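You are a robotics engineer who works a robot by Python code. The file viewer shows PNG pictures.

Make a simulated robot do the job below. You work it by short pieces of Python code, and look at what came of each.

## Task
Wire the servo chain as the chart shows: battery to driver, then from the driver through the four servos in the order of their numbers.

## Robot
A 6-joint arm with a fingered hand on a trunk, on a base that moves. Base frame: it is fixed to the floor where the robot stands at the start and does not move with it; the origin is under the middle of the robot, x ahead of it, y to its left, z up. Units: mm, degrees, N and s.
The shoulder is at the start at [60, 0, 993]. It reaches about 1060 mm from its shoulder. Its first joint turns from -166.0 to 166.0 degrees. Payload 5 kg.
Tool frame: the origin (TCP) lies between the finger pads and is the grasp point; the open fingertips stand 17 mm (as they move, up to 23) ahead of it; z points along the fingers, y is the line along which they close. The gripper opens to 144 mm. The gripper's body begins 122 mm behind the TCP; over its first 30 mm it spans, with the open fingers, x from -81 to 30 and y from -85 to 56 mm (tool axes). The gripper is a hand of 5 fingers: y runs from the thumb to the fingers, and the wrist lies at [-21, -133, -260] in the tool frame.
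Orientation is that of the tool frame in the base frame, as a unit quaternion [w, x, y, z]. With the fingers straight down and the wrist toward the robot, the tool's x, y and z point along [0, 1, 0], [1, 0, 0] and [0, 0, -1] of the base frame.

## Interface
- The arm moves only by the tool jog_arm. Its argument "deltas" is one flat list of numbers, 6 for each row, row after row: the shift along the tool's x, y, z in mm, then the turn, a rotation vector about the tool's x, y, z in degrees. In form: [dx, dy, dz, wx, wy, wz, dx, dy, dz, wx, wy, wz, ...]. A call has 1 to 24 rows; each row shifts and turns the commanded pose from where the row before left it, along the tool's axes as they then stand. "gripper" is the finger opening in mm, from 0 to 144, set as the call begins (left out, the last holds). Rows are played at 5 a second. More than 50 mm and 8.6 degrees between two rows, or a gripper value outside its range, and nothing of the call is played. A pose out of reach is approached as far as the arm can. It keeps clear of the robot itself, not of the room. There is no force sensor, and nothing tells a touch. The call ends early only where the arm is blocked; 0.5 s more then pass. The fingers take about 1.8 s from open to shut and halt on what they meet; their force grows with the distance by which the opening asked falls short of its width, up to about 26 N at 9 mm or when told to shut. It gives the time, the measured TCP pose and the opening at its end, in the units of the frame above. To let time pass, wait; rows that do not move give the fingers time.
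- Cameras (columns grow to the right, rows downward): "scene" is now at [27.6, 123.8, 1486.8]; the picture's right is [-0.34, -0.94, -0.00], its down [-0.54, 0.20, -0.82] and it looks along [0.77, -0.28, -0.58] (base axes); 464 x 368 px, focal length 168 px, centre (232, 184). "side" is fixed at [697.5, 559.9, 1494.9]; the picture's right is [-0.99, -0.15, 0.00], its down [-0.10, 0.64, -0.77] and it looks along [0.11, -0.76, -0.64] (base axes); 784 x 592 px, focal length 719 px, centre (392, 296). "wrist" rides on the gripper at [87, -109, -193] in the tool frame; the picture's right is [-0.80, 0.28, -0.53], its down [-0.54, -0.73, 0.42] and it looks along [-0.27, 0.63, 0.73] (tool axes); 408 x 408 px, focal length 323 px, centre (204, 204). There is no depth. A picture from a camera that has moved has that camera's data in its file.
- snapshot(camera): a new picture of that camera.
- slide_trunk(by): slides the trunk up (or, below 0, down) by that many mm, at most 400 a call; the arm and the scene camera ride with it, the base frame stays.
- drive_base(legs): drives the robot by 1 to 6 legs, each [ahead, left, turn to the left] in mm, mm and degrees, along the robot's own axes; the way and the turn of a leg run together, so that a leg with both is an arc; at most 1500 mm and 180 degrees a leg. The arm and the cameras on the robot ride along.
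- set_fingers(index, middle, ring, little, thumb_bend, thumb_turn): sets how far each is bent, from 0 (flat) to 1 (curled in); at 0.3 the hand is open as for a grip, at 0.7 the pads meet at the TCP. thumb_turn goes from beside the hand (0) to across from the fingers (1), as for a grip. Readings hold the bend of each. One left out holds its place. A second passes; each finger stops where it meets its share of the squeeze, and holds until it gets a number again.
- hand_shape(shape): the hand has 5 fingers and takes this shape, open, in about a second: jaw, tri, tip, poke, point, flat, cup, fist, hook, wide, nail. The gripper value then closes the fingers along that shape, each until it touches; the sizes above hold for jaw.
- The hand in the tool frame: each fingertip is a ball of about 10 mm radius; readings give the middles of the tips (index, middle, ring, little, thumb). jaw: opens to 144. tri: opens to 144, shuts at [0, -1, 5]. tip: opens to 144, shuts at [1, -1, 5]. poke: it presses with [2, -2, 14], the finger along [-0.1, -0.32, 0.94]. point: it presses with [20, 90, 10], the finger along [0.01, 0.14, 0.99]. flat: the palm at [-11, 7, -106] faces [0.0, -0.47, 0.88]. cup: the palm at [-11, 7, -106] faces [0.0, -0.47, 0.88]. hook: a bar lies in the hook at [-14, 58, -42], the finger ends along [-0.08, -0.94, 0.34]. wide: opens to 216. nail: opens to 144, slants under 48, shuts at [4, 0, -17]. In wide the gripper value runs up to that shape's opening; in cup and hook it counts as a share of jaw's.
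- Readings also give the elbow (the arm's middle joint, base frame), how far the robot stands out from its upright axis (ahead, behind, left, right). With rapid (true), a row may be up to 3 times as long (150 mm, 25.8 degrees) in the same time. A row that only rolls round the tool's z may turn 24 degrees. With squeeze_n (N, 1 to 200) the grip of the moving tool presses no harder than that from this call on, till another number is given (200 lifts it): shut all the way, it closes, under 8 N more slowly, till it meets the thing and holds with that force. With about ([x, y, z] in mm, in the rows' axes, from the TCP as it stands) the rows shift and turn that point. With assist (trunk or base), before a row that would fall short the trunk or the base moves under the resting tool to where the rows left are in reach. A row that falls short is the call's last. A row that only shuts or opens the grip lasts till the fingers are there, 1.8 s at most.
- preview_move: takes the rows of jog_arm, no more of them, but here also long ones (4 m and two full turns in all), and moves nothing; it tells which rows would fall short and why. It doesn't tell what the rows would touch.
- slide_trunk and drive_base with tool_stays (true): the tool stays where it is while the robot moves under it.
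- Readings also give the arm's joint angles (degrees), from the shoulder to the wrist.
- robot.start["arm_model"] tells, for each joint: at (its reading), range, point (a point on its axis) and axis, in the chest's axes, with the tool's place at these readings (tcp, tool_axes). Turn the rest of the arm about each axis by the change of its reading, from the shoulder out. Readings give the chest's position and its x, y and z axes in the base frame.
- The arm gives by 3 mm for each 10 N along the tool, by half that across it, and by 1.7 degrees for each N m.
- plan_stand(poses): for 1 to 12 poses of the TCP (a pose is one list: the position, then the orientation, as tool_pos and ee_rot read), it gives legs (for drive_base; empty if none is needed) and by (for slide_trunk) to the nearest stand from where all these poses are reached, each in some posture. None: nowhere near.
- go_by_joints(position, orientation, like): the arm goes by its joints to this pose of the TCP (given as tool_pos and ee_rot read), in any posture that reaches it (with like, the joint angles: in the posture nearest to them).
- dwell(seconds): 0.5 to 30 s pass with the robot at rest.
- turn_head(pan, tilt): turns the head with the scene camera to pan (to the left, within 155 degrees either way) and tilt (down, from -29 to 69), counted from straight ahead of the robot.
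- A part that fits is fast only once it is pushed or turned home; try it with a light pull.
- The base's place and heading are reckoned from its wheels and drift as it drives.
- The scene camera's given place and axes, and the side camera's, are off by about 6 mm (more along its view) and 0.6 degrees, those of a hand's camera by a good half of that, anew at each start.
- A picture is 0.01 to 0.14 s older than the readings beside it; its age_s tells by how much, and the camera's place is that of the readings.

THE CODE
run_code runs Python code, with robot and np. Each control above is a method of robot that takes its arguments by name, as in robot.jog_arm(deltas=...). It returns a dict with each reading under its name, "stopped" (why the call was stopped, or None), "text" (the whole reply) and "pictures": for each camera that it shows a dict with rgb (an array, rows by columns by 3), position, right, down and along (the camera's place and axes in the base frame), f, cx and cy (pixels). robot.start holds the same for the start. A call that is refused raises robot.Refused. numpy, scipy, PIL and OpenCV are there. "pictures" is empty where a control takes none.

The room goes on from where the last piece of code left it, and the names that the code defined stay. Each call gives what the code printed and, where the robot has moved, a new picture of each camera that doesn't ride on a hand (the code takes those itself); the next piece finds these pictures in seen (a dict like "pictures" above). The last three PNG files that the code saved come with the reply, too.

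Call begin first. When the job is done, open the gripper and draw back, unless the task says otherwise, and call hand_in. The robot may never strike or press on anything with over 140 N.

Request:
begin()

```text
The code runs in /workdir/runs/start0.
t: 0.0
tool_pos: [384.6, -334.1, 933.1]
ee_rot: [0.0, 0.707, 0.707, -0.001]
finger_gap: 143.6
shape: jaw
bend: [0.3, 0.3, 0.3, 0.3, 0.3, 0.97]
fingertips: [[8.4, 81.3, 4.3], [-16.1, 82.5, 5.7], [-38.5, 83.5, 0.0], [-61.3, 80.2, -25.9], [-0.4, -82.7, 2.7]]
joint angles: [61.7, -2.9, 0.0, 120.3, 26.3, 60.3, -102.0]
elbow: [69.1, -17.9, 1348.2]
trunk travel left (down, up): [-402.0, 188.0]
robot x, y, heading: [-1.9, 3.8, -0.1]
stands out: [492.0, 319.0, 319.0, 423.0]
chest position: [0.9, 0.3, 993.1]
chest axes: [[1.0, 0.0, -0.0002], [0.0, 1.0, 0.0004], [0.0002, -0.0004, 1.0]]
head pan, tilt: [-19.8, 35.3]
at 0 s; pictures: scene, side
```

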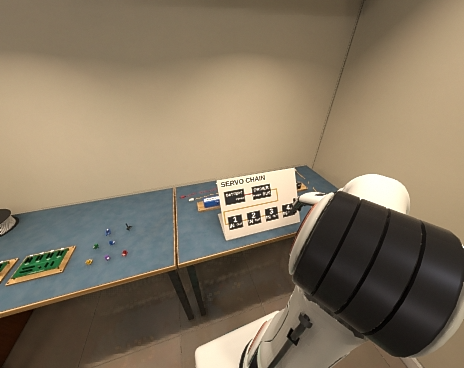

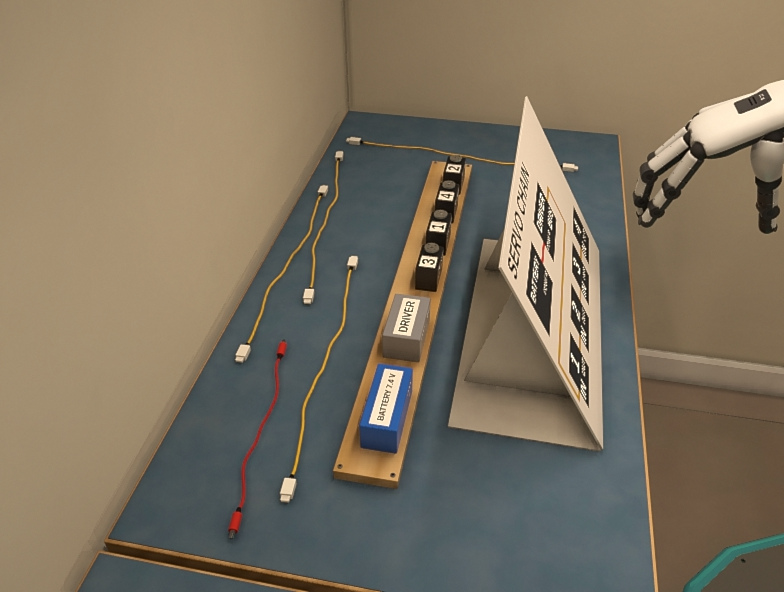

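```python
import numpy as np, cv2, json
from PIL import Image
s=robot.start
for k,v in s.items():
    if k!='pictures': print(k, v)
for k,p in s['pictures'].items():
    print(k,{a:b for a,b in p.items() if a!='rgb'})
def save(p,name,scale=2,box=None):
    im=p['rgb'] if isinstance(p,dict) else p
    if box: im=im[box[1]:box[3],box[0]:box[2]]
    im=cv2.resize(im,None,fx=scale,fy=scale,interpolation=cv2.INTER_CUBIC)
    Image.fromarray(im).save(name)
save(s['pictures']['scene'],'a.png',7,(170,150,340,260))
save(s['pictures']['side'],'b.png',2.4,(200,100,640,560))
w=robot.snapshot(camera='wrist'); print({k:v for k,v in w.items() if k!='pictures'})
save(w['pictures']['wrist'],'c.png',2)
```

```text
stopped None
text t: 0.0
tool_pos: [384.6, -334.1, 933.1]
ee_rot: [0.0, 0.707, 0.707, -0.001]
finger_gap: 143.6
shape: jaw
bend: [0.3, 0.3, 0.3, 0.3, 0.3, 0.97]
fingertips: [[8.4, 81.3, 4.3], [-16.1, 82.5, 5.7], [-38.5, 83.5, 0.0], [-61.3, 80.2, -25.9], [-0.4, -82.7, 2.7]]
joint angles: [61.7, -2.9, 0.0, 120.3, 26.3, 60.3, -102.0]
elbow: [69.1, -17.9, 1348.2]
trunk travel left (down, up): [-402.0, 188.0]
robot x, y, heading: [-1.9, 3.8, -0.1]
stands out: [492.0, 319.0, 319.0, 423.0]
chest position: [0.9, 0.3, 993.1]
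chest axes: [[1.0, 0.0, -0.0002], [0.0, 1.0, 0.0004], [0.0002, -0.0004, 1.0]]
head pan, tilt: [-19.8, 35.3]
t 0.0
tool_pos [384.6, -334.1, 933.1]
ee_rot [0.0, 0.707, 0.707, -0.001]
finger_gap 143.6
shape jaw
bend [0.3, 0.3, 0.3, 0.3, 0.3, 0.97]
fingertips [[8.4, 81.3, 4.3], [-16.1, 82.5, 5.7], [-38.5, 83.5, 0.0], [-61.3, 80.2, -25.9], [-0.4, -82.7, 2.7]]
joint angles [61.7, -2.9, 0.0, 120.3, 26.3, 60.3, -102.0]
elbow [69.1, -17.9, 1348.2]
trunk travel left (down, up) [-402.0, 188.0]
robot x, y, heading [-1.9, 3.8, -0.1]
stands out [492.0, 319.0, 319.0, 423.0]
chest position [0.9, 0.3, 993.1]
chest axes [[1.0, 0.0, -0.0002], [0.0, 1.0, 0.0004], [0.0002, -0.0004, 1.0]]
head pan, tilt [-19.8, 35.3]
arm_model {'at': [61.73, -2.86, 0.0, 120.31, 26.35, 60.34, -101.95], 'range': [[-164.0, 164.0], [-84.0, 118.0], [0.0, 0.0], [2.0, 147.0], [-164.0, 164.0], [-164.0, 164.0], [-172.0, 172.0]], 'point': [[59.8, 0.4, -171.4], [59.8, 0.4, 0.3], [57.3, 5.1, 106.2], [69.9, -18.3, 355.5], [133.6, -136.8, 329.8], [250.9, -354.9, 201.3], [293.1, -354.9, 145.4]], 'axis': [[0.0002, -0.0004, -1.0], [0.8807, 0.4737, 0.0], [0.0, 0.0, 0.0], [0.8807, 0.4737, 0.0], [0.4204, -0.7817, -0.4606], [0.9775, -0.1793, 0.1107], [0.602, -0.0004, -0.7985]], 'slides': [False, False, False, False, False, False, False], 'tcp': [384.3, -333.7, -58.9], 'tool_axes': [[0.0001, 1.0, -0.0004], [1.0, -0.0001, 0.0002], [0.0002, -0.0004, -1.0]]}
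scene {'position': array([  27.6,  123.8, 1486.8]), 'right': array([-3.386e-01, -9.409e-01, -3.000e-04]), 'down': array([-0.5435,  0.1959, -0.8162]), 'along': array([ 0.7681, -0.2762, -0.5778]), 'f': 167.9, 'cx': 232.0, 'cy': 184.0, 'age_s': 0.088}
wrist {'position': array([ 276. , -246.2, 1125.6]), 'right': array([ 0.2842, -0.7964,  0.5339]), 'down': array([-0.7264, -0.5423, -0.4222]), 'along': array([ 0.6258, -0.2678, -0.7326]), 'f': 323.3, 'cx': 204.0, 'cy': 204.0, 'age_s': 0.098}
side {'position': array([ 697.5,  559.9, 1494.9]), 'right': array([-0.9889, -0.1488,  0.    ]), 'down': array([-0.0957,  0.6358, -0.7659]), 'along': array([ 0.114 , -0.7574, -0.6429]), 'f': 719.0, 'cx': 392.0, 'cy': 296.0, 'age_s': 0.087}
{'stopped': None, 'text': 'taken', 'taken': ''}
at 0 s; pictures: a.png, b.png, c.png
```

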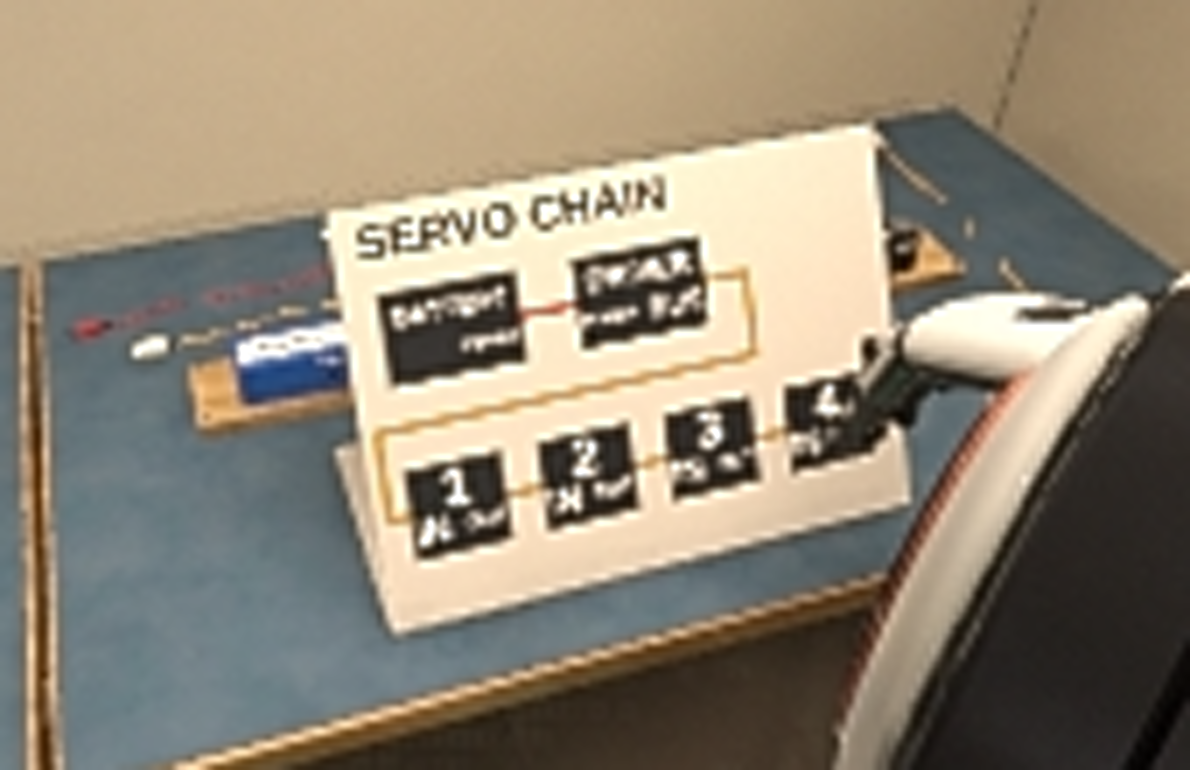

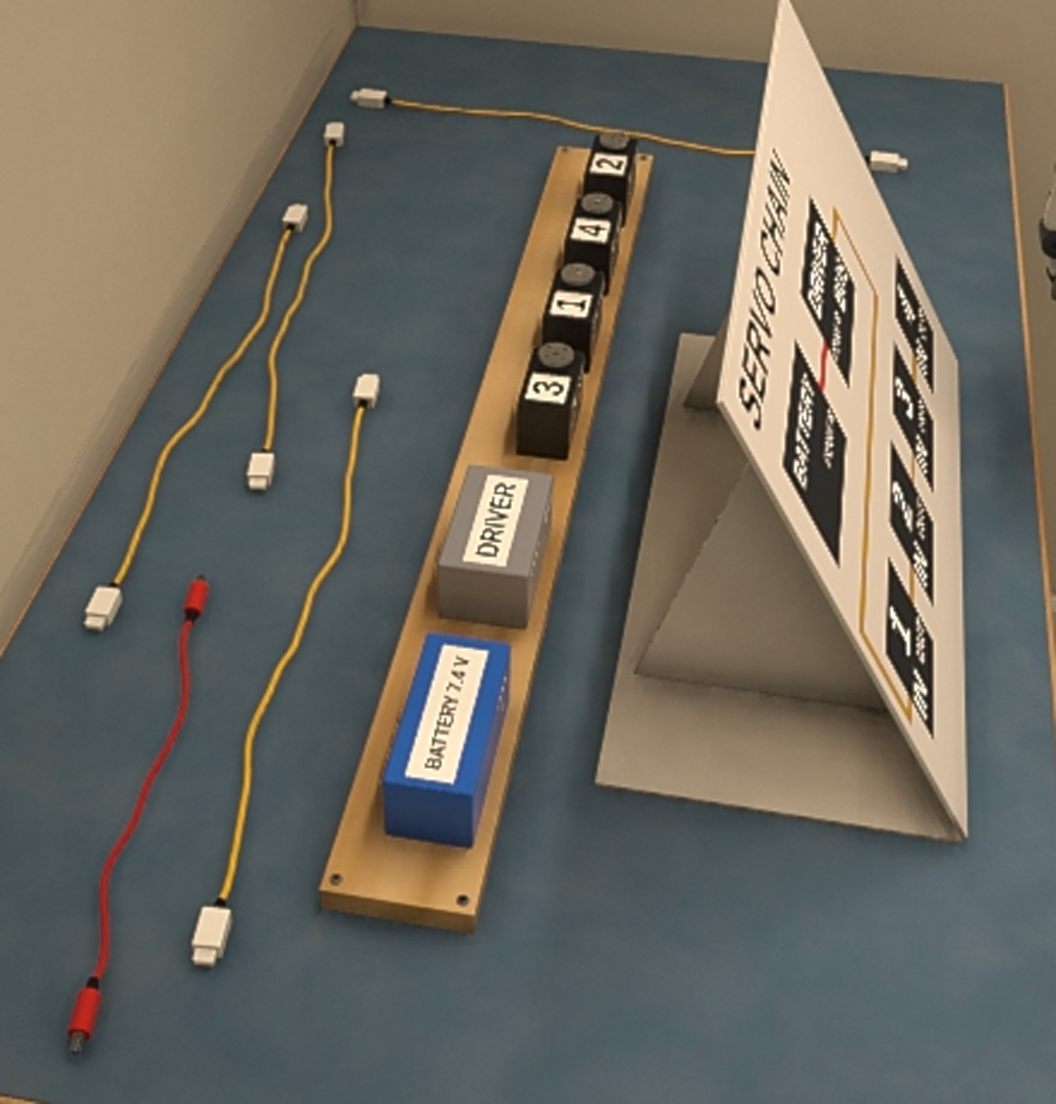

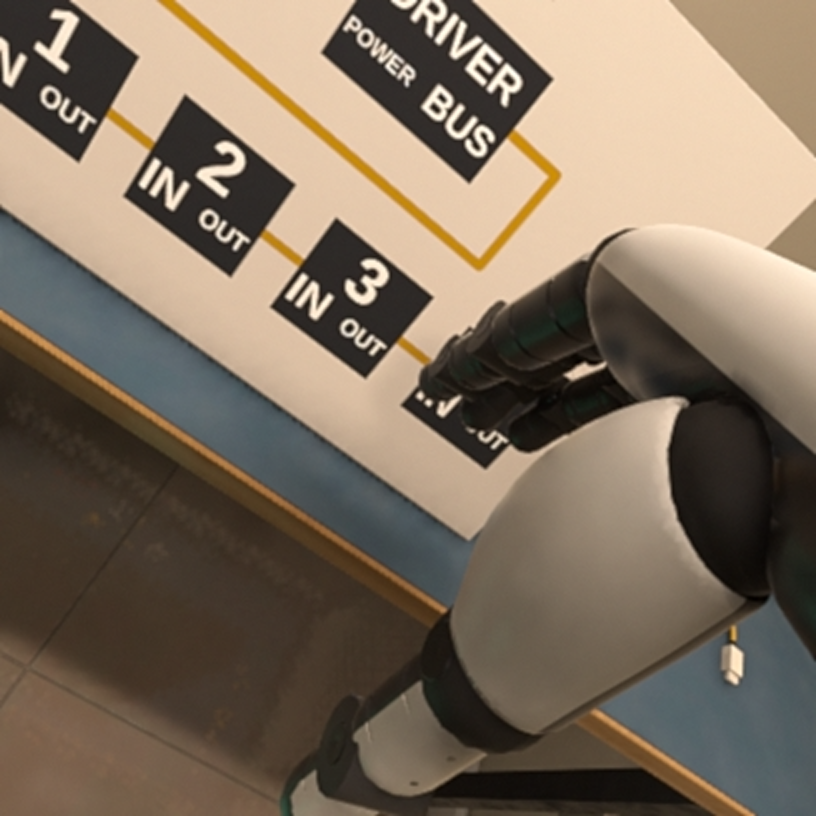

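```python
from scipy.spatial.transform import Rotation as Rot
np.set_printoptions(precision=1,suppress=True,linewidth=160)
def ray(p,u,v):
    d=np.array(p['along'])+np.array(p['right'])*(u-p['cx'])/p['f']+np.array(p['down'])*(v-p['cy'])/p['f']
    return np.array(p['position'],float), d/np.linalg.norm(d)
def onz(p,u,v,z):
    o,d=ray(p,u,v); return o+d*(z-o[2])/d[2]
def proj(p,X):
    X=np.array(X,float)-p['position']
    z=X@p['along']
    return np.stack([p['cx']+p['f']*(X@p['right'])/z, p['cy']+p['f']*(X@p['down'])/z],-1)
def tri(*obs):
    A=np.zeros((3,3));b=np.zeros(3);R=[]
    for p,u,v in obs:
        o,d=ray(p,u,v);M=np.eye(3)-np.outer(d,d);A+=M;b+=M@o;R.append((o,M))
    X=np.linalg.solve(A,b)
    return X,[round(float(np.linalg.norm(M@(X-o))),1) for o,M in R]
S0=s['pictures']['side'];C0=s['pictures']['scene'];W0=w['pictures']['wrist']
print('chart TL',tri((C0,216.9,180.4),(S0,499,268)))
print('chart BL',tri((C0,226.9,240.7),(S0,603,449)))
print('chart TR',tri((C0,294.5,167.9),(S0,526,96),(W0,413,88)))
print('chart BR',tri((C0,300,221.5),(S0,599,249),(W0,236,270)))
print('far corner',tri((C0,306,165.3),(S0,349,111)))
print('plug',tri((W0,366,331),(S0,569,167)))
for z in (740,):
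  for n,uv in dict(boardNL=(333,477),boardNR=(398,487),boardFL=(432,166),boardFR=(472,168),baseNL=(448,426),baseFL=(483,239),tabNL=(106,541),tabNR=(655,590),tabFR=(619,135),tabFL=(349,111)).items(): print(n,onz(S0,*uv,z))
```

```text
chart TL (array([ 675.1,  -33.5, 1040.7]), [1.7, 1.7])
chart BL (array([522.3, -28.4, 779.7]), [2.2, 2.2])
chart TR (array([ 650.4, -453.1, 1041.6]), [2.6, 1.2, 1.6])
chart BR (array([ 500.5, -447.7,  783.9]), [3.3, 1.2, 2.2])
far corner (array([1017.4, -914.3,  775.8]), [1.4, 1.4])
plug (array([ 538.9, -725.2,  780.8]), [1.1, 1.1])
boardNL [852.   31.3 740. ]
boardNR [769.1  33.9 740. ]
boardFL [ 811.7 -758.   740. ]
boardFR [ 728.8 -762.2  740. ]
baseNL [716.5 -72.  740. ]
baseFL [ 692.9 -512.   740. ]
tabNL [1094.   157.7  740. ]
tabNR [471.  124.2 740. ]
tabFR [ 414.4 -956.2  740. ]
tabFL [1032.4 -984.5  740. ]
at 0 s; pictures: none, as the robot has not moved
```

```python
z=776
for n,uv in dict(boardNL=(333,478),boardNR=(397,488),boardFL=(432,168),boardFR=(472,170),baseNL=(448,426),baseFL=(483,239),tabNL=(106,541),tabNR=(655,590),tabFR=(619,135),tabFL=(349,111)).items(): print(n,onz(S0,*uv,z))
for n,uv in dict(redA=(234,523),redB=(282,349),y1A=(288,488),y1B=(352,262),y2A=(242,353),y2B=(323,190),y3A=(308,296),y3B=(339,156),y4A=(354,141),y4B=(569,167)).items(): print(n,onz(S0,*uv,z+5))
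save(S0,'a.png',5,(330,270,480,500))
save(S0,'b.png',6,(390,140,500,300))
save(S0,'c.png',5,(200,320,330,560))
```

```text
boardNL [844.3  58.  776. ]
boardNR [766.7  60.5 776. ]
boardFL [ 805.4 -687.4  776. ]
boardFR [ 726.8 -691.4  776. ]
baseNL [715.6 -41.8 776. ]
baseFL [ 693.1 -460.9  776. ]
tabNL [1075.1  176.9  776. ]
tabNR [481.8 144.9 776. ]
tabFR [ 427.9 -883.9  776. ]
tabFL [1016.4 -910.8  776. ]
redA [940.5 137.1 781. ]
redB [ 961.1 -142.2  781. ]
y1A [892.5  83.  781. ]
y1B [ 901.7 -357.   781. ]
y2A [1014.8 -125.9  781. ]
y2B [ 997.9 -567.4  781. ]
y3A [ 952.4 -261.8  781. ]
y3B [ 994.7 -698.3  781. ]
y4A [ 976.8 -764.8  781. ]
y4B [ 538.9 -722.6  781. ]
at 0 s; pictures: a.png, b.png, c.png
```

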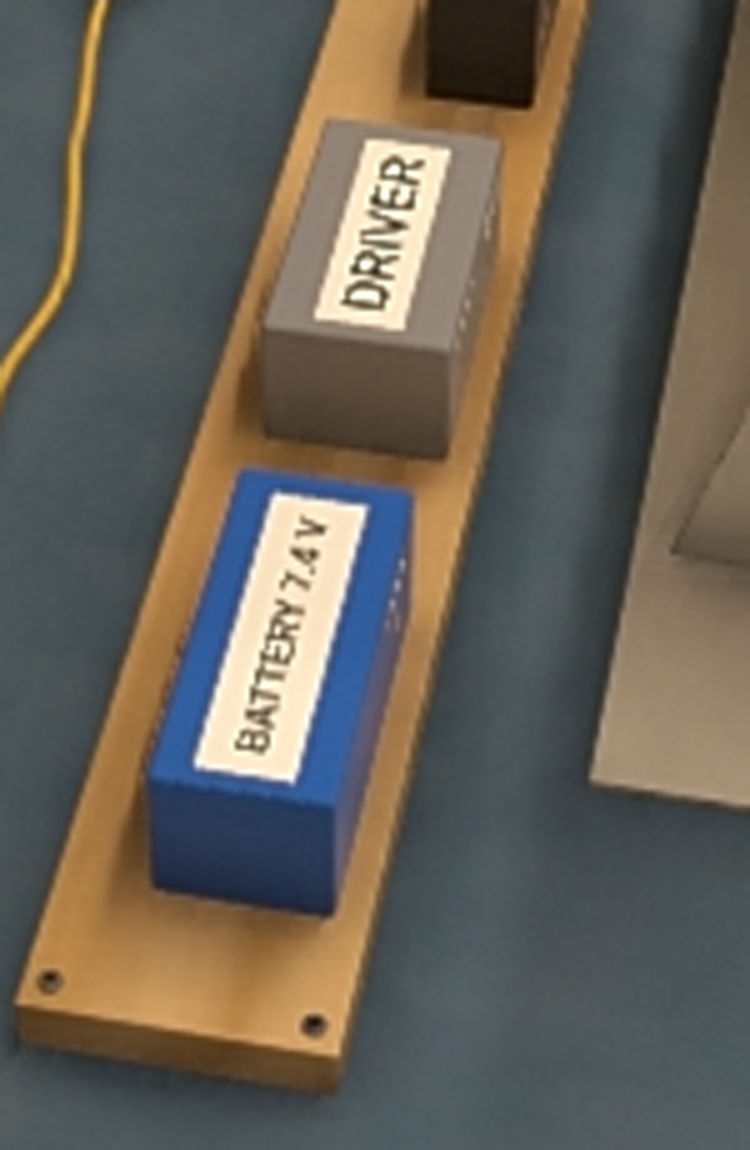

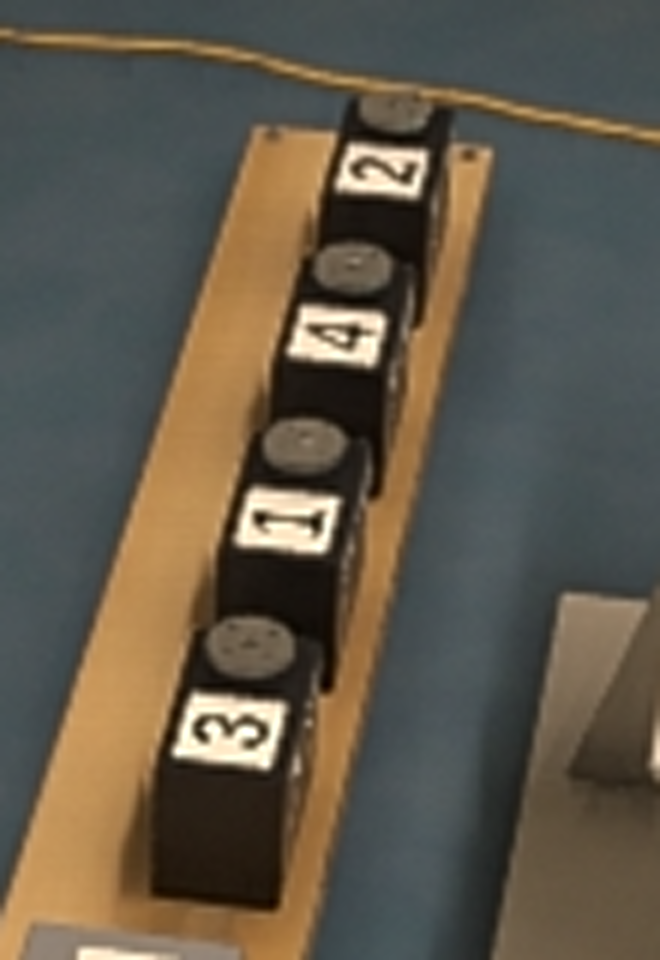

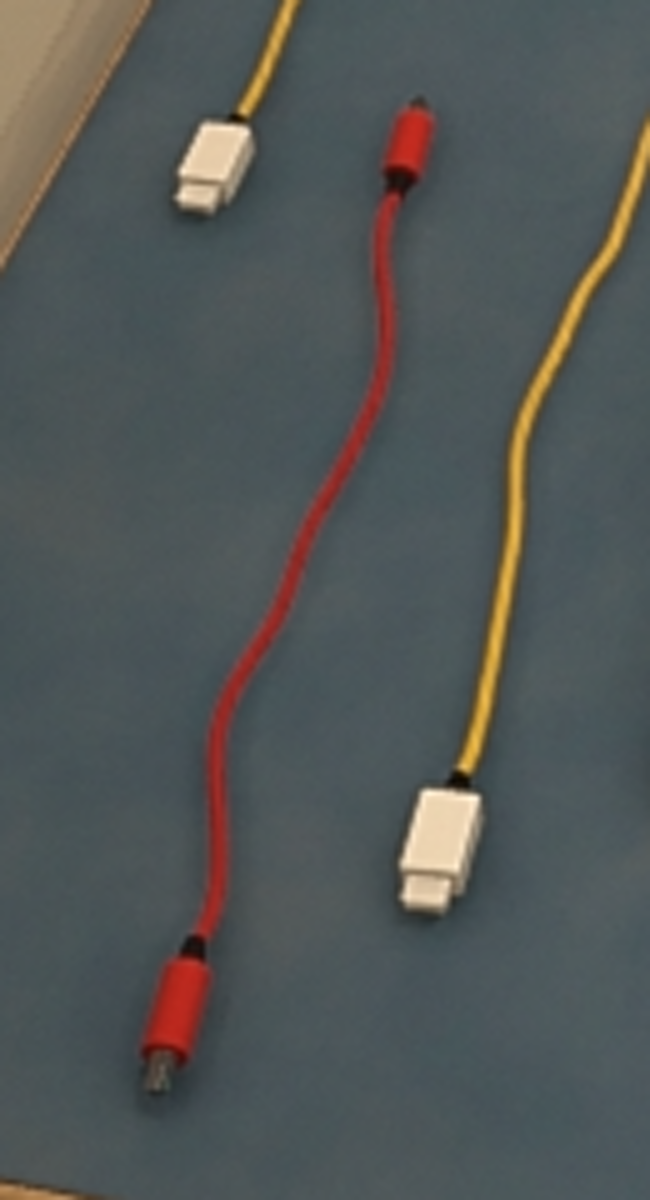

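```python
def q2R(q): return Rot.from_quat([q[1],q[2],q[3],q[0]]).as_matrix()
def R2q(R):
    q=Rot.from_matrix(R).as_quat(); return [float(q[3]),float(q[0]),float(q[1]),float(q[2])]
ST={}
def upd(r):
    if 'tool_pos' in r:
        ST['r']=r; ST['p']=np.array(r['tool_pos'],float); ST['R']=q2R(r['ee_rot'])
    if r.get('stopped'): print('STOPPED:',r['stopped'])
    return r
def brief(r=None):
    r=r or ST['r']
    print('t',r['t'],'pos',r['tool_pos'],'q',r['ee_rot'],'gap',r['finger_gap'],'J',r['joint angles'],'chest',r['chest position'])
upd(robot.start)
AM=robot.start['arm_model']
def fk(q,full=False):
    T=np.eye(4);pts=[]
    for i in range(7):
        p=np.array(AM['point'][i]);a=np.array(AM['axis'][i])
        pts.append(T[:3,:3]@p+T[:3,3])
        if np.linalg.norm(a)<.5: continue
        R=Rot.from_rotvec(a/np.linalg.norm(a)*np.radians(q[i]-AM['at'][i])).as_matrix()
        M=np.eye(4);M[:3,:3]=R;M[:3,3]=p-R@p;T=T@M
    P=T[:3,:3]@np.array(AM['tcp'])+T[:3,3];R=T[:3,:3]@np.array(AM['tool_axes']).T
    return (P,R,np.array(pts)) if full else (P,R)
r=upd(robot.slide_trunk(by=185));brief()
r=upd(robot.turn_head(pan=-20,tilt=48));print(r['text']);print(r['pictures'].keys())
```

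```text
t 2.8 pos [384.5, -334.3, 1117.5] q [0.0, 0.707, 0.707, -0.001] gap 143.6 J [61.8, -3.0, 0.0, 120.2, 26.2, 60.6, -101.9] chest [0.8, 0.2, 1174.8]
t: 4.0
tool_pos: [384.6, -334.3, 1117.7]
ee_rot: [0.0, 0.707, 0.707, 0.0]
finger_gap: 143.6
shape: jaw
bend: [0.3, 0.3, 0.3, 0.3, 0.3, 0.97]
fingertips: [[8.4, 81.3, 4.3], [-16.1, 82.5, 5.7], [-38.5, 83.5, 0.0], [-61.3, 80.2, -25.9], [-0.4, -82.7, 2.7]]
joint angles: [61.8, -2.9, 0.0, 120.1, 26.1, 60.6, -101.8]
elbow: [68.4, -16.6, 1530.5]
trunk travel left (down, up): [-587.0, 3.0]
robot x, y, heading: [-1.9, 3.8, -0.1]
stands out: [492.0, 319.0, 319.0, 424.0]
chest position: [0.8, 0.2, 1174.9]
chest axes: [[1.0, 0.0, -0.0002], [0.0, 1.0, 0.0004], [0.0002, -0.0004, 1.0]]
head pan, tilt: [-20.0, 48.0]
dict_keys([])
at 4 s; pictures: scene, side
```

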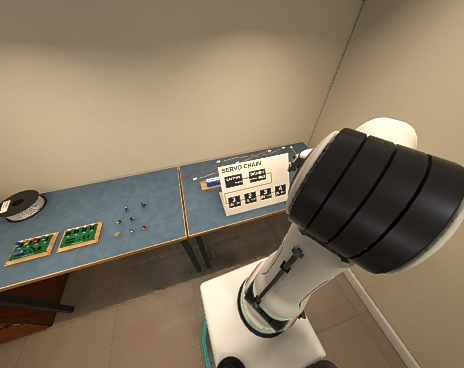

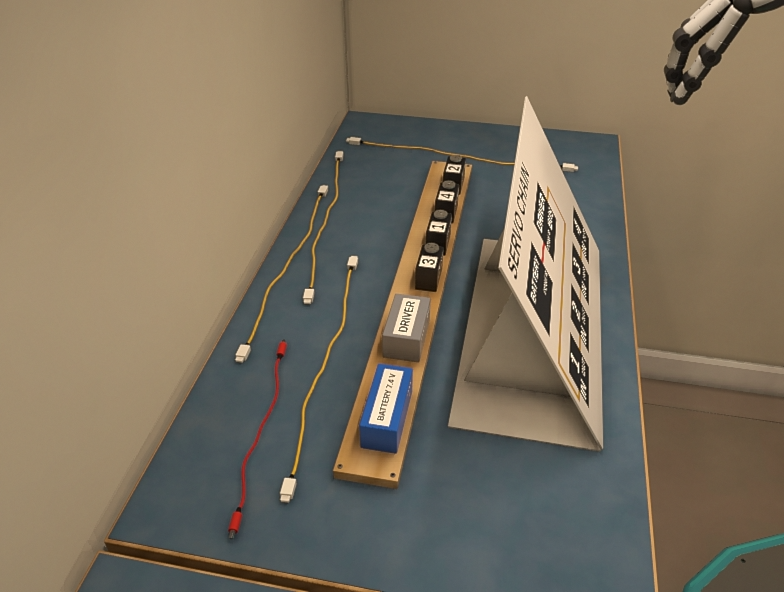

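```python
CAMP=np.array([87,-109,-193.])
# exact camera axes in tool frame from start data
R0=q2R(robot.start['ee_rot']);Wp=robot.start['pictures']['wrist']
CAMR=R0.T@np.stack([Wp['right'],Wp['down'],Wp['along']],1)
CAMP=R0.T@(Wp['position']-np.array(robot.start['tool_pos']))
print(CAMP,np.round(CAMR,3).tolist())
CMD={'p':ST['p'].copy(),'R':ST['R'].copy()}
def mkrows(p0,R0,p1,R1,step=40,rstep=7):
    rv=Rot.from_matrix(R0.T@R1).as_rotvec()
    n=int(max(1,np.ceil(np.linalg.norm(p1-p0)/step),np.ceil(np.degrees(np.linalg.norm(rv))/rstep)))
    rows=[]
    for i in range(n):
        Ri=R0@Rot.from_rotvec(rv*i/n).as_matrix()
        rows.append(list(Ri.T@(p1-p0)/n)+list(np.degrees(rv)/n))
    return rows
def preview(p,R):
    p=np.array(p,float)
    rows=mkrows(CMD['p'],CMD['R'],p,R,100,20)
    r=robot.preview_move(deltas=[float(x) for x in np.ravel(rows)]); print(r['text']); return r
def move(p=None,R=None,step=40,rstep=7,quiet=False,**kw):
    p=CMD['p'].copy() if p is None else np.array(p,float); R=CMD['R'].copy() if R is None else R
    rows=mkrows(CMD['p'],CMD['R'],p,R,step,rstep)
    for i in range(0,len(rows),24):
        r=upd(robot.jog_arm(deltas=[float(x) for x in np.ravel(rows[i:i+24])],**kw))
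        if r.get('stopped'):
            print(r['text']);CMD['p']=ST['p'].copy();CMD['R']=ST['R'].copy();return False
    CMD['p']=p;CMD['R']=R
    e=ST['p']-p;er=np.degrees(Rot.from_matrix(ST['R']@R.T).as_rotvec())
    if not quiet or np.linalg.norm(e)>3: print('at',ST['p'],'err',e,er,'gap',r['finger_gap'],'J',r['joint angles'])
    return True
def resync(): CMD['p']=ST['p'].copy();CMD['R']=ST['R'].copy()
def look(cpos,target,roll=0,up=(0,0,1)):
    a=np.array(target,float)-cpos;a/=np.linalg.norm(a)
    r=np.cross(a,up);r/=np.linalg.norm(r);d=np.cross(a,r)
    C=np.stack([r,d,a],1)@Rot.from_euler('z',roll,degrees=True).as_matrix()
    R=C@CAMR.T; u,_,vt=np.linalg.svd(R);R=u@vt
    return np.array(cpos,float)-R@CAMP,R
def snap(c='wrist'): return robot.snapshot(camera=c)['pictures'][c]
RD=np.array([[0,1,0],[1,0,0],[0,0,-1.]]).T
def Rz(a): return Rot.from_euler('z',a,degrees=True).as_matrix()
def Rx(a): return Rot.from_euler('x',a,degrees=True).as_matrix()
def Ry(a): return Rot.from_euler('y',a,degrees=True).as_matrix()
R=Rz(-20)@RD
print(preview([560,120,1117],R))
```

```text
[  87.6 -108.9 -192.5] [[-0.797, -0.542, -0.267], [0.283, -0.726, 0.627], [-0.533, 0.424, 0.732]]
every row is in reach
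fingertips at the last pose, as now bent (base frame): [[639.0, 101.0, 1113.0], [632.0, 77.0, 1112.0], [625.0, 55.0, 1118.0], [614.0, 36.0, 1144.0], [482.0, 149.0, 1115.0]]
{'stopped': None, 'text': 'every row is in reach\nfingertips at the last pose, as now bent (base frame): [[639.0, 101.0, 1113.0], [632.0, 77.0, 1112.0], [625.0, 55.0, 1118.0], [614.0, 36.0, 1144.0], [482.0, 149.0, 1115.0]]', 'every row is in reach': '', 'fingertips at the last pose, as now bent (base frame)': [[639.0, 101.0, 1113.0], [632.0, 77.0, 1112.0], [625.0, 55.0, 1118.0], [614.0, 36.0, 1144.0], [482.0, 149.0, 1115.0]], 'pictures': {}}
at 4 s; pictures: scene, side
```

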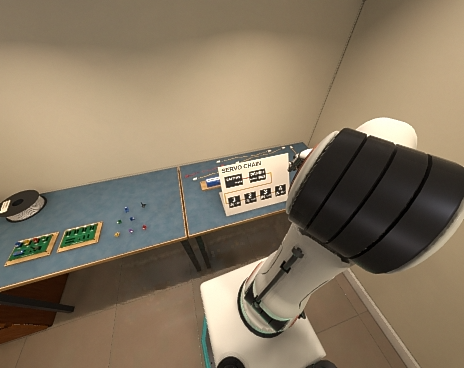

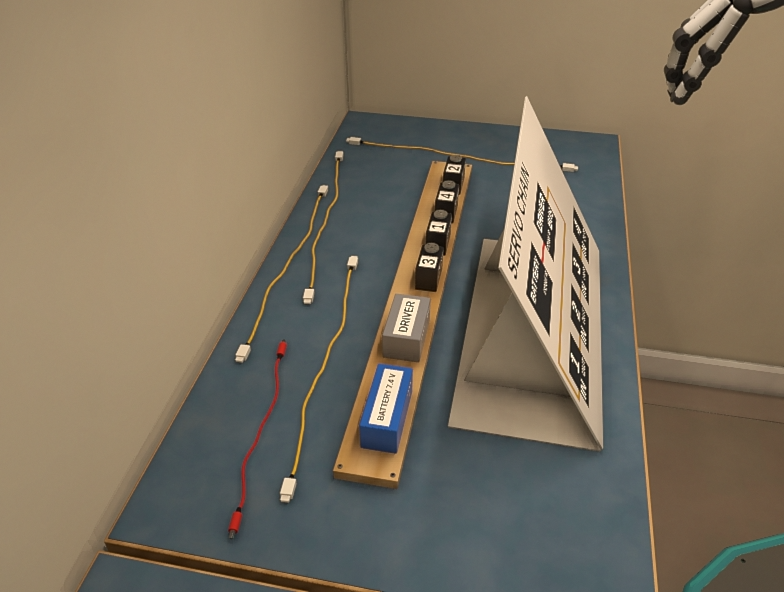

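```python
move([560,120,1117],Rz(-20)@RD)
W1=snap();save(W1,'a.png',2)
move([660,120,960],Rz(-20)@RD)
W2=snap();save(W2,'b.png',2.5)
```

```text
at [ 559.8  119.4 1116.3] err [-0.2 -0.6 -0.7] [ 0.2 -0.3  0.2] gap 143.8 J [-21.5, -4.6, 0.0, 122.1, -50.7, 45.9, 54.9]
at [659.1 119.7 960.4] err [-0.9 -0.3  0.4] [0.1 0.1 0.3] gap 143.8 J [-17.2, 22.6, 0.0, 112.9, -66.3, 28.7, 80.3]
at 9 s; pictures: scene, side, a.png, b.png
```

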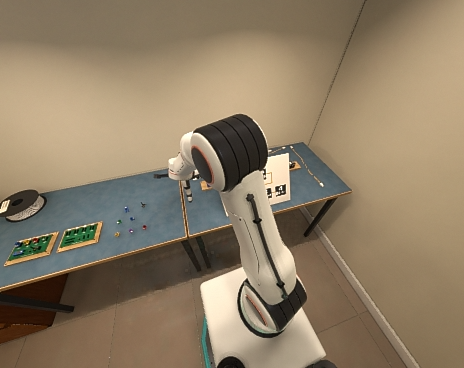

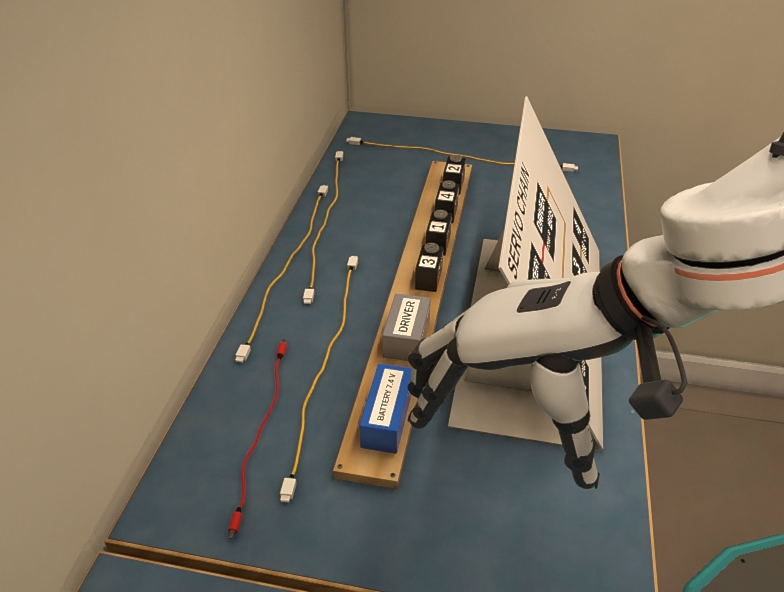

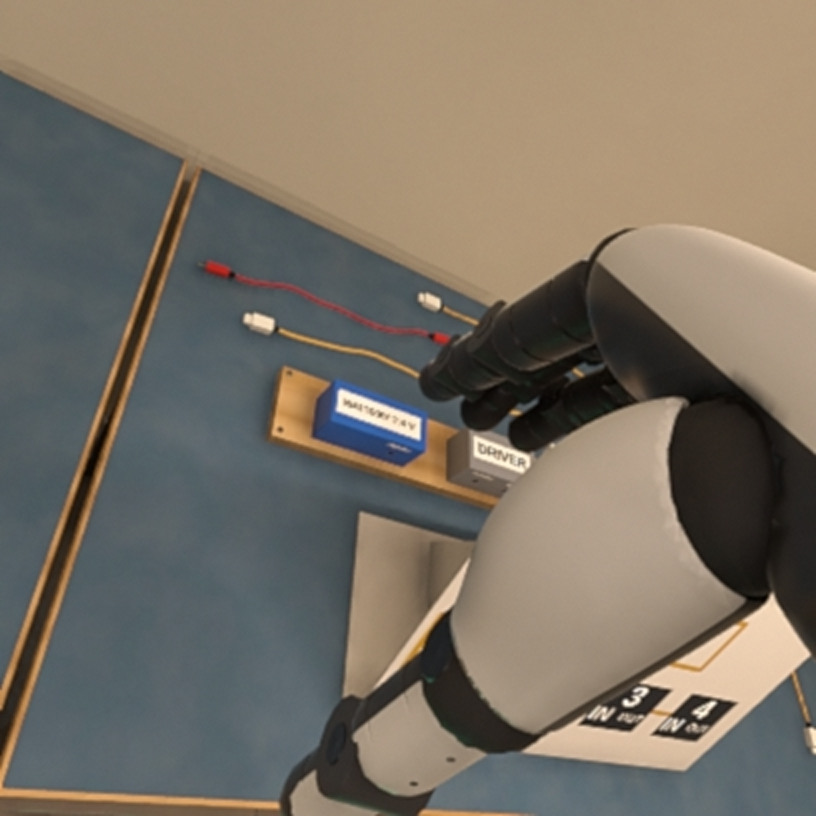

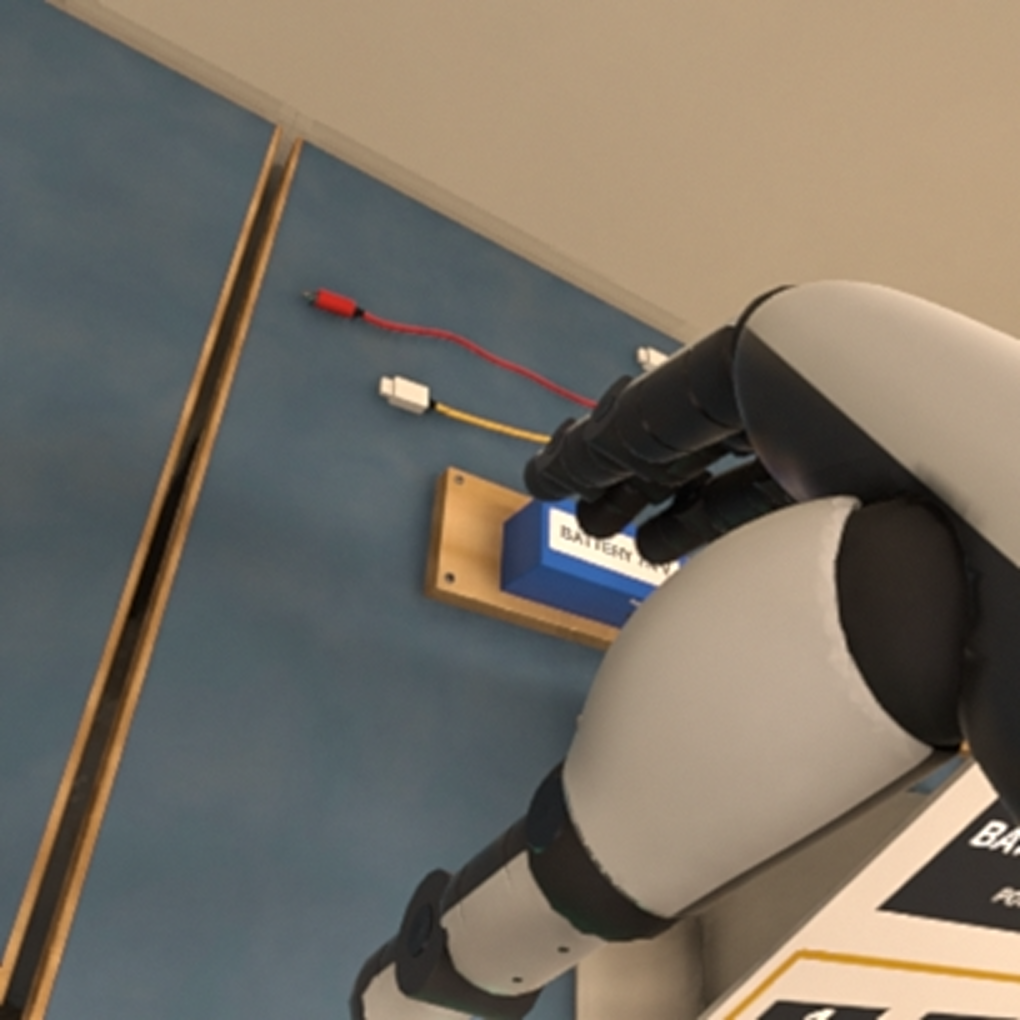

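```python
import time
def grid(ims,name,cols=2,scale=1):
    ims=[i['rgb'] if isinstance(i,dict) else i for i in ims]
    h=max(i.shape[0] for i in ims);w_=max(i.shape[1] for i in ims)
    rows=(len(ims)+cols-1)//cols
    G=np.zeros((rows*h,cols*w_,3),np.uint8)
    for k,i in enumerate(ims): G[k//cols*h:k//cols*h+i.shape[0],k%cols*w_:k%cols*w_+i.shape[1]]=i
    save(G,name,scale)
def grip(g,n=1,**kw):
    r=upd(robot.jog_arm(deltas=[0.]*6*n,gripper=float(g),**kw));return r
move([720,130,960],RD)
ws=[];ss=[]
for sh in ('tip','tri','nail'):
    r=upd(robot.hand_shape(shape=sh));print(sh,r['finger_gap'],r['bend'],r['fingertips'])
    for g in (40,18):
        r=grip(g);print(g,r['finger_gap'],r['bend'],r['fingertips'])
    ws.append(snap());ss.append(snap('side')['rgb'][240:560,330:700])
grid(ws,'a.png',3,1.3);grid(ss,'b.png',3,1.5)
```

```text
at [719.1 130.2 958.4] err [-0.9  0.2 -1.6] [-0.1  0.6  0.2] gap 143.8 J [-11.6, 29.0, 0.0, 102.8, -33.9, 16.1, 34.2]
tip 139.9 [0.32, 0.9, 0.92, 0.93, 0.31, 0.97] [[0.6, 76.4, 4.8], [-12.6, -5.9, -60.3], [-36.4, -10.9, -72.7], [-51.9, -13.2, -79.9], [-0.4, -82.7, 2.7]]
40 40.1 [0.58, 0.93, 0.95, 0.96, 0.58, 1.0] [[0.2, 30.2, 6.3], [-12.9, -5.8, -67.0], [-35.6, -10.2, -77.9], [-50.5, -12.5, -87.7], [0.0, -30.6, 4.3]]
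18 17.3 [0.66, 0.93, 0.95, 0.96, 0.65, 1.0] [[1.3, 17.2, 4.9], [-12.2, -5.2, -67.2], [-34.6, -10.4, -79.2], [-50.5, -12.5, -87.7], [-0.1, -18.8, 3.9]]
tri 136.1 [0.3, 0.32, 0.95, 0.96, 0.31, 0.98] [[11.7, 80.7, 4.8], [-12.9, 78.2, 4.7], [-35.3, -9.7, -78.8], [-52.0, -11.9, -88.5], [-0.9, -82.3, 2.5]]
40 40.3 [0.6, 0.6, 0.95, 0.96, 0.59, 1.0] [[12.3, 28.8, 5.1], [-12.5, 29.3, 5.8], [-34.8, -9.8, -79.7], [-51.2, -12.2, -87.2], [-0.2, -30.2, 4.5]]
18 18.0 [0.65, 0.65, 0.95, 0.96, 0.65, 1.0] [[12.0, 19.1, 6.4], [-12.7, 18.6, 5.0], [-34.8, -9.8, -79.7], [-52.0, -10.7, -89.0], [-0.5, -21.2, 3.9]]
nail 137.4 [0.3, 0.92, 0.95, 0.96, 0.34, 0.98] [[0.8, 81.2, 3.8], [-13.3, -5.6, -63.7], [-34.8, -9.8, -79.7], [-52.0, -10.7, -89.0], [-0.2, -81.0, 2.9]]
40 40.4 [0.7, 0.93, 0.95, 0.96, 0.48, 1.0] [[2.3, 30.7, -16.0], [-12.3, -5.2, -67.0], [-34.8, -9.8, -79.7], [-51.4, -12.0, -88.2], [2.1, -30.7, -17.9]]
18 16.8 [0.73, 0.93, 0.96, 0.97, 0.5, 1.0] [[4.8, 16.9, -17.1], [-12.0, -6.4, -68.1], [-34.7, -10.5, -80.6], [-52.1, -11.8, -88.3], [3.5, -19.1, -19.1]]
at 25 s; pictures: scene, side, a.png, b.png
```

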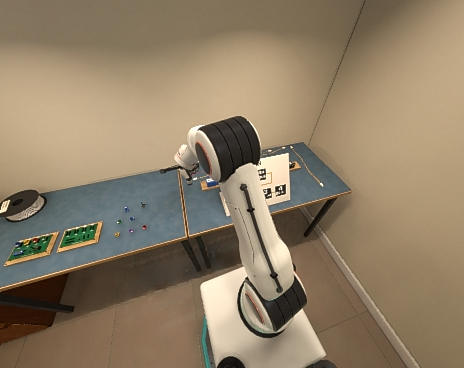

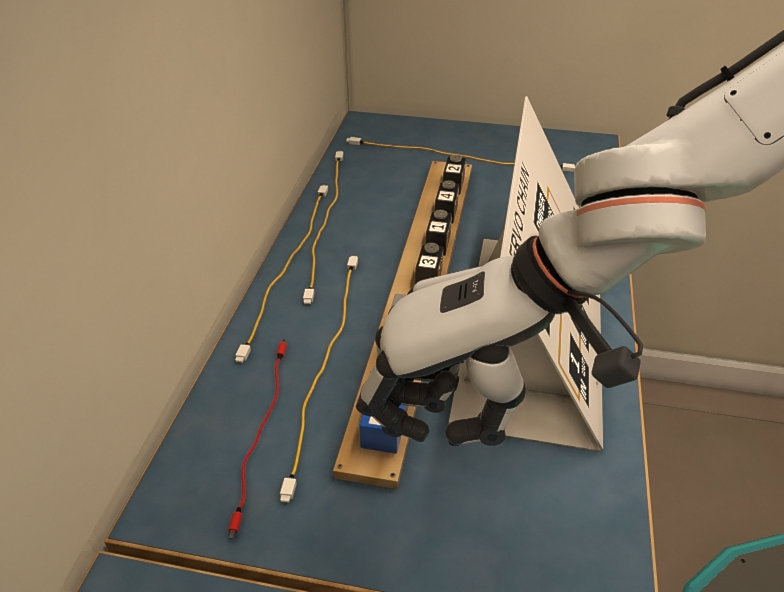

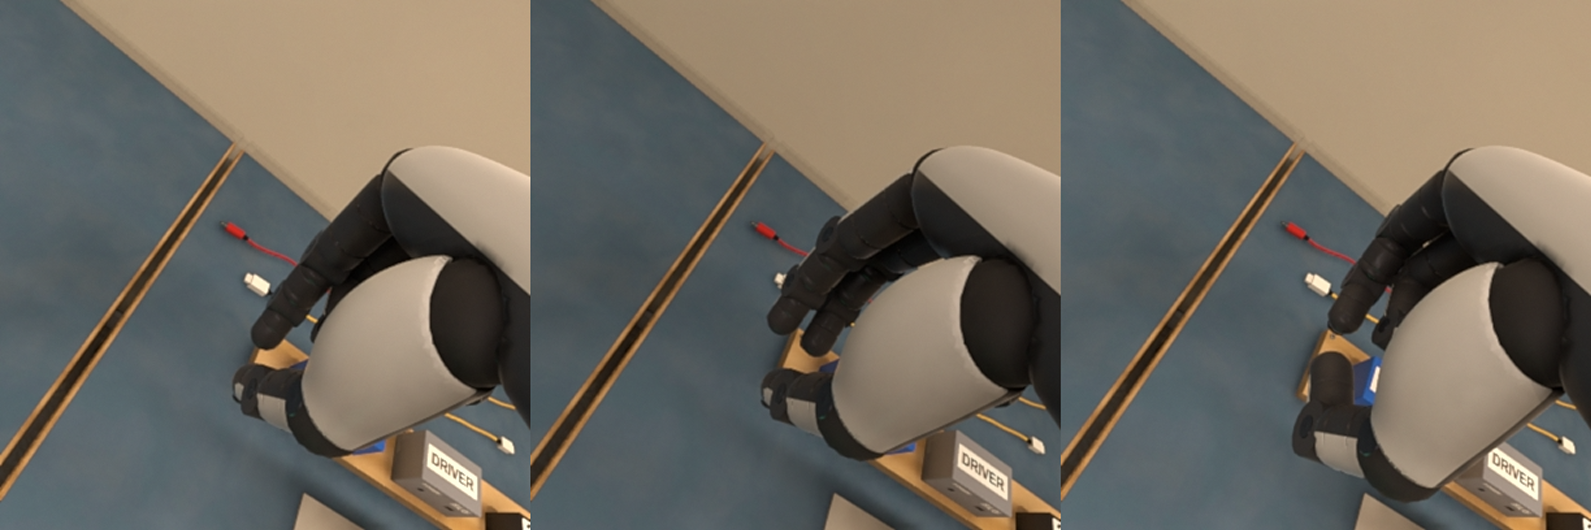

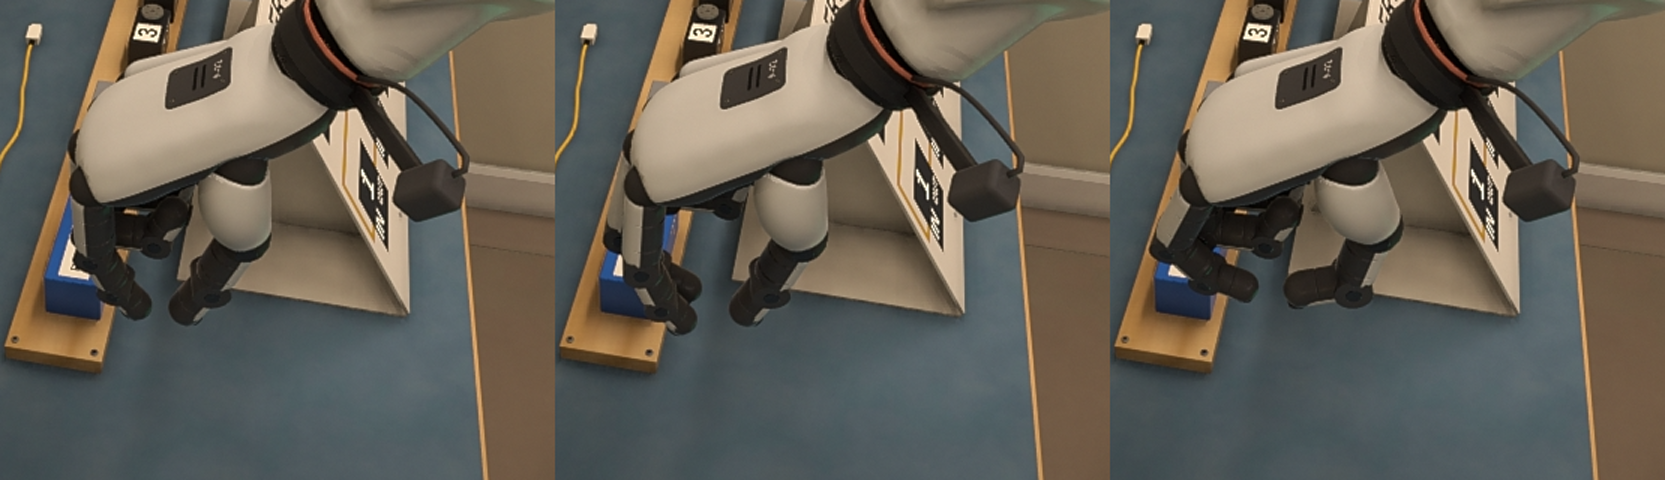

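```python
Sw=snap('side');Jw=ST['r']['joint angles'];Cw=np.array(ST['r']['chest position'])
move([560,100,1140],RD)
C1=snap('scene')
for zz in (800,900,950):
    print(zz,onz(C1,200,287,zz),onz(C1,290,258,zz),onz(C1,326,355,zz))
print('gusset L',onz(S0,465,380,779),onz(S0,580,397,779),'gusset R',onz(S0,485,268,779))
for uv in [(119,221),(128,209),(143,204),(132,218),(143,227),(131,231),(117,234),(101,222),(96,241)]: print(onz(seen['scene'],*uv,780))
P,Rr,pts=fk(Jw,True);print(P+Cw,pts+Cw)
im=Sw['rgb'].copy()
for X in list(pts+Cw)+[P+Cw]:
    u,v=proj(Sw,X);cv2.circle(im,(int(u),int(v)),3,(255,0,0),-1)
save(im,'a.png',2.5,(330,0,784,470))
```

```text
at [ 557.9   98.  1140.8] err [-2.1 -2.   0.8] [ 0.2 -0.2  0. ] gap 17.7 J [-11.9, -9.3, 0.0, 123.1, -23.2, 35.2, 12.9]
800 [213.7 206.  800. ] [ 183.9 -233.7  800. ] [-145.7 -168.   800. ]
900 [190.7 196.9 900. ] [ 164.4 -191.1  900. ] [-126.4 -133.2  900. ]
950 [179.2 192.3 950. ] [ 154.7 -169.8  950. ] [-116.7 -115.7  950. ]
gusset L [ 699.9 -122.6  779. ] [ 546.8 -114.5  779. ] gusset R [ 685.6 -375.9  779. ]
[706.9 576.  780. ]
[778.4 530.7 780. ]
[786.5 443.8 780. ]
[702.4 505.7 780. ]
[618.8 445.4 780. ]
[615.8 508.3 780. ]
[623.1 579.9 780. ]
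[735.4 673.2 780. ]
[618.  681.6 780. ]
[719.8 131.2 961.3] [[  61.2    1.5 1004.7]
 [  61.2    1.6 1176.4]
 [ 111.6   12.  1269.1]
 [ 262.6   43.1 1466.8]
 [ 384.    68.  1408.3]
 [ 587.4  109.7 1222. ]
 [ 629.3  109.7 1165.9]]
at 27 s; pictures: scene, side, a.png
```

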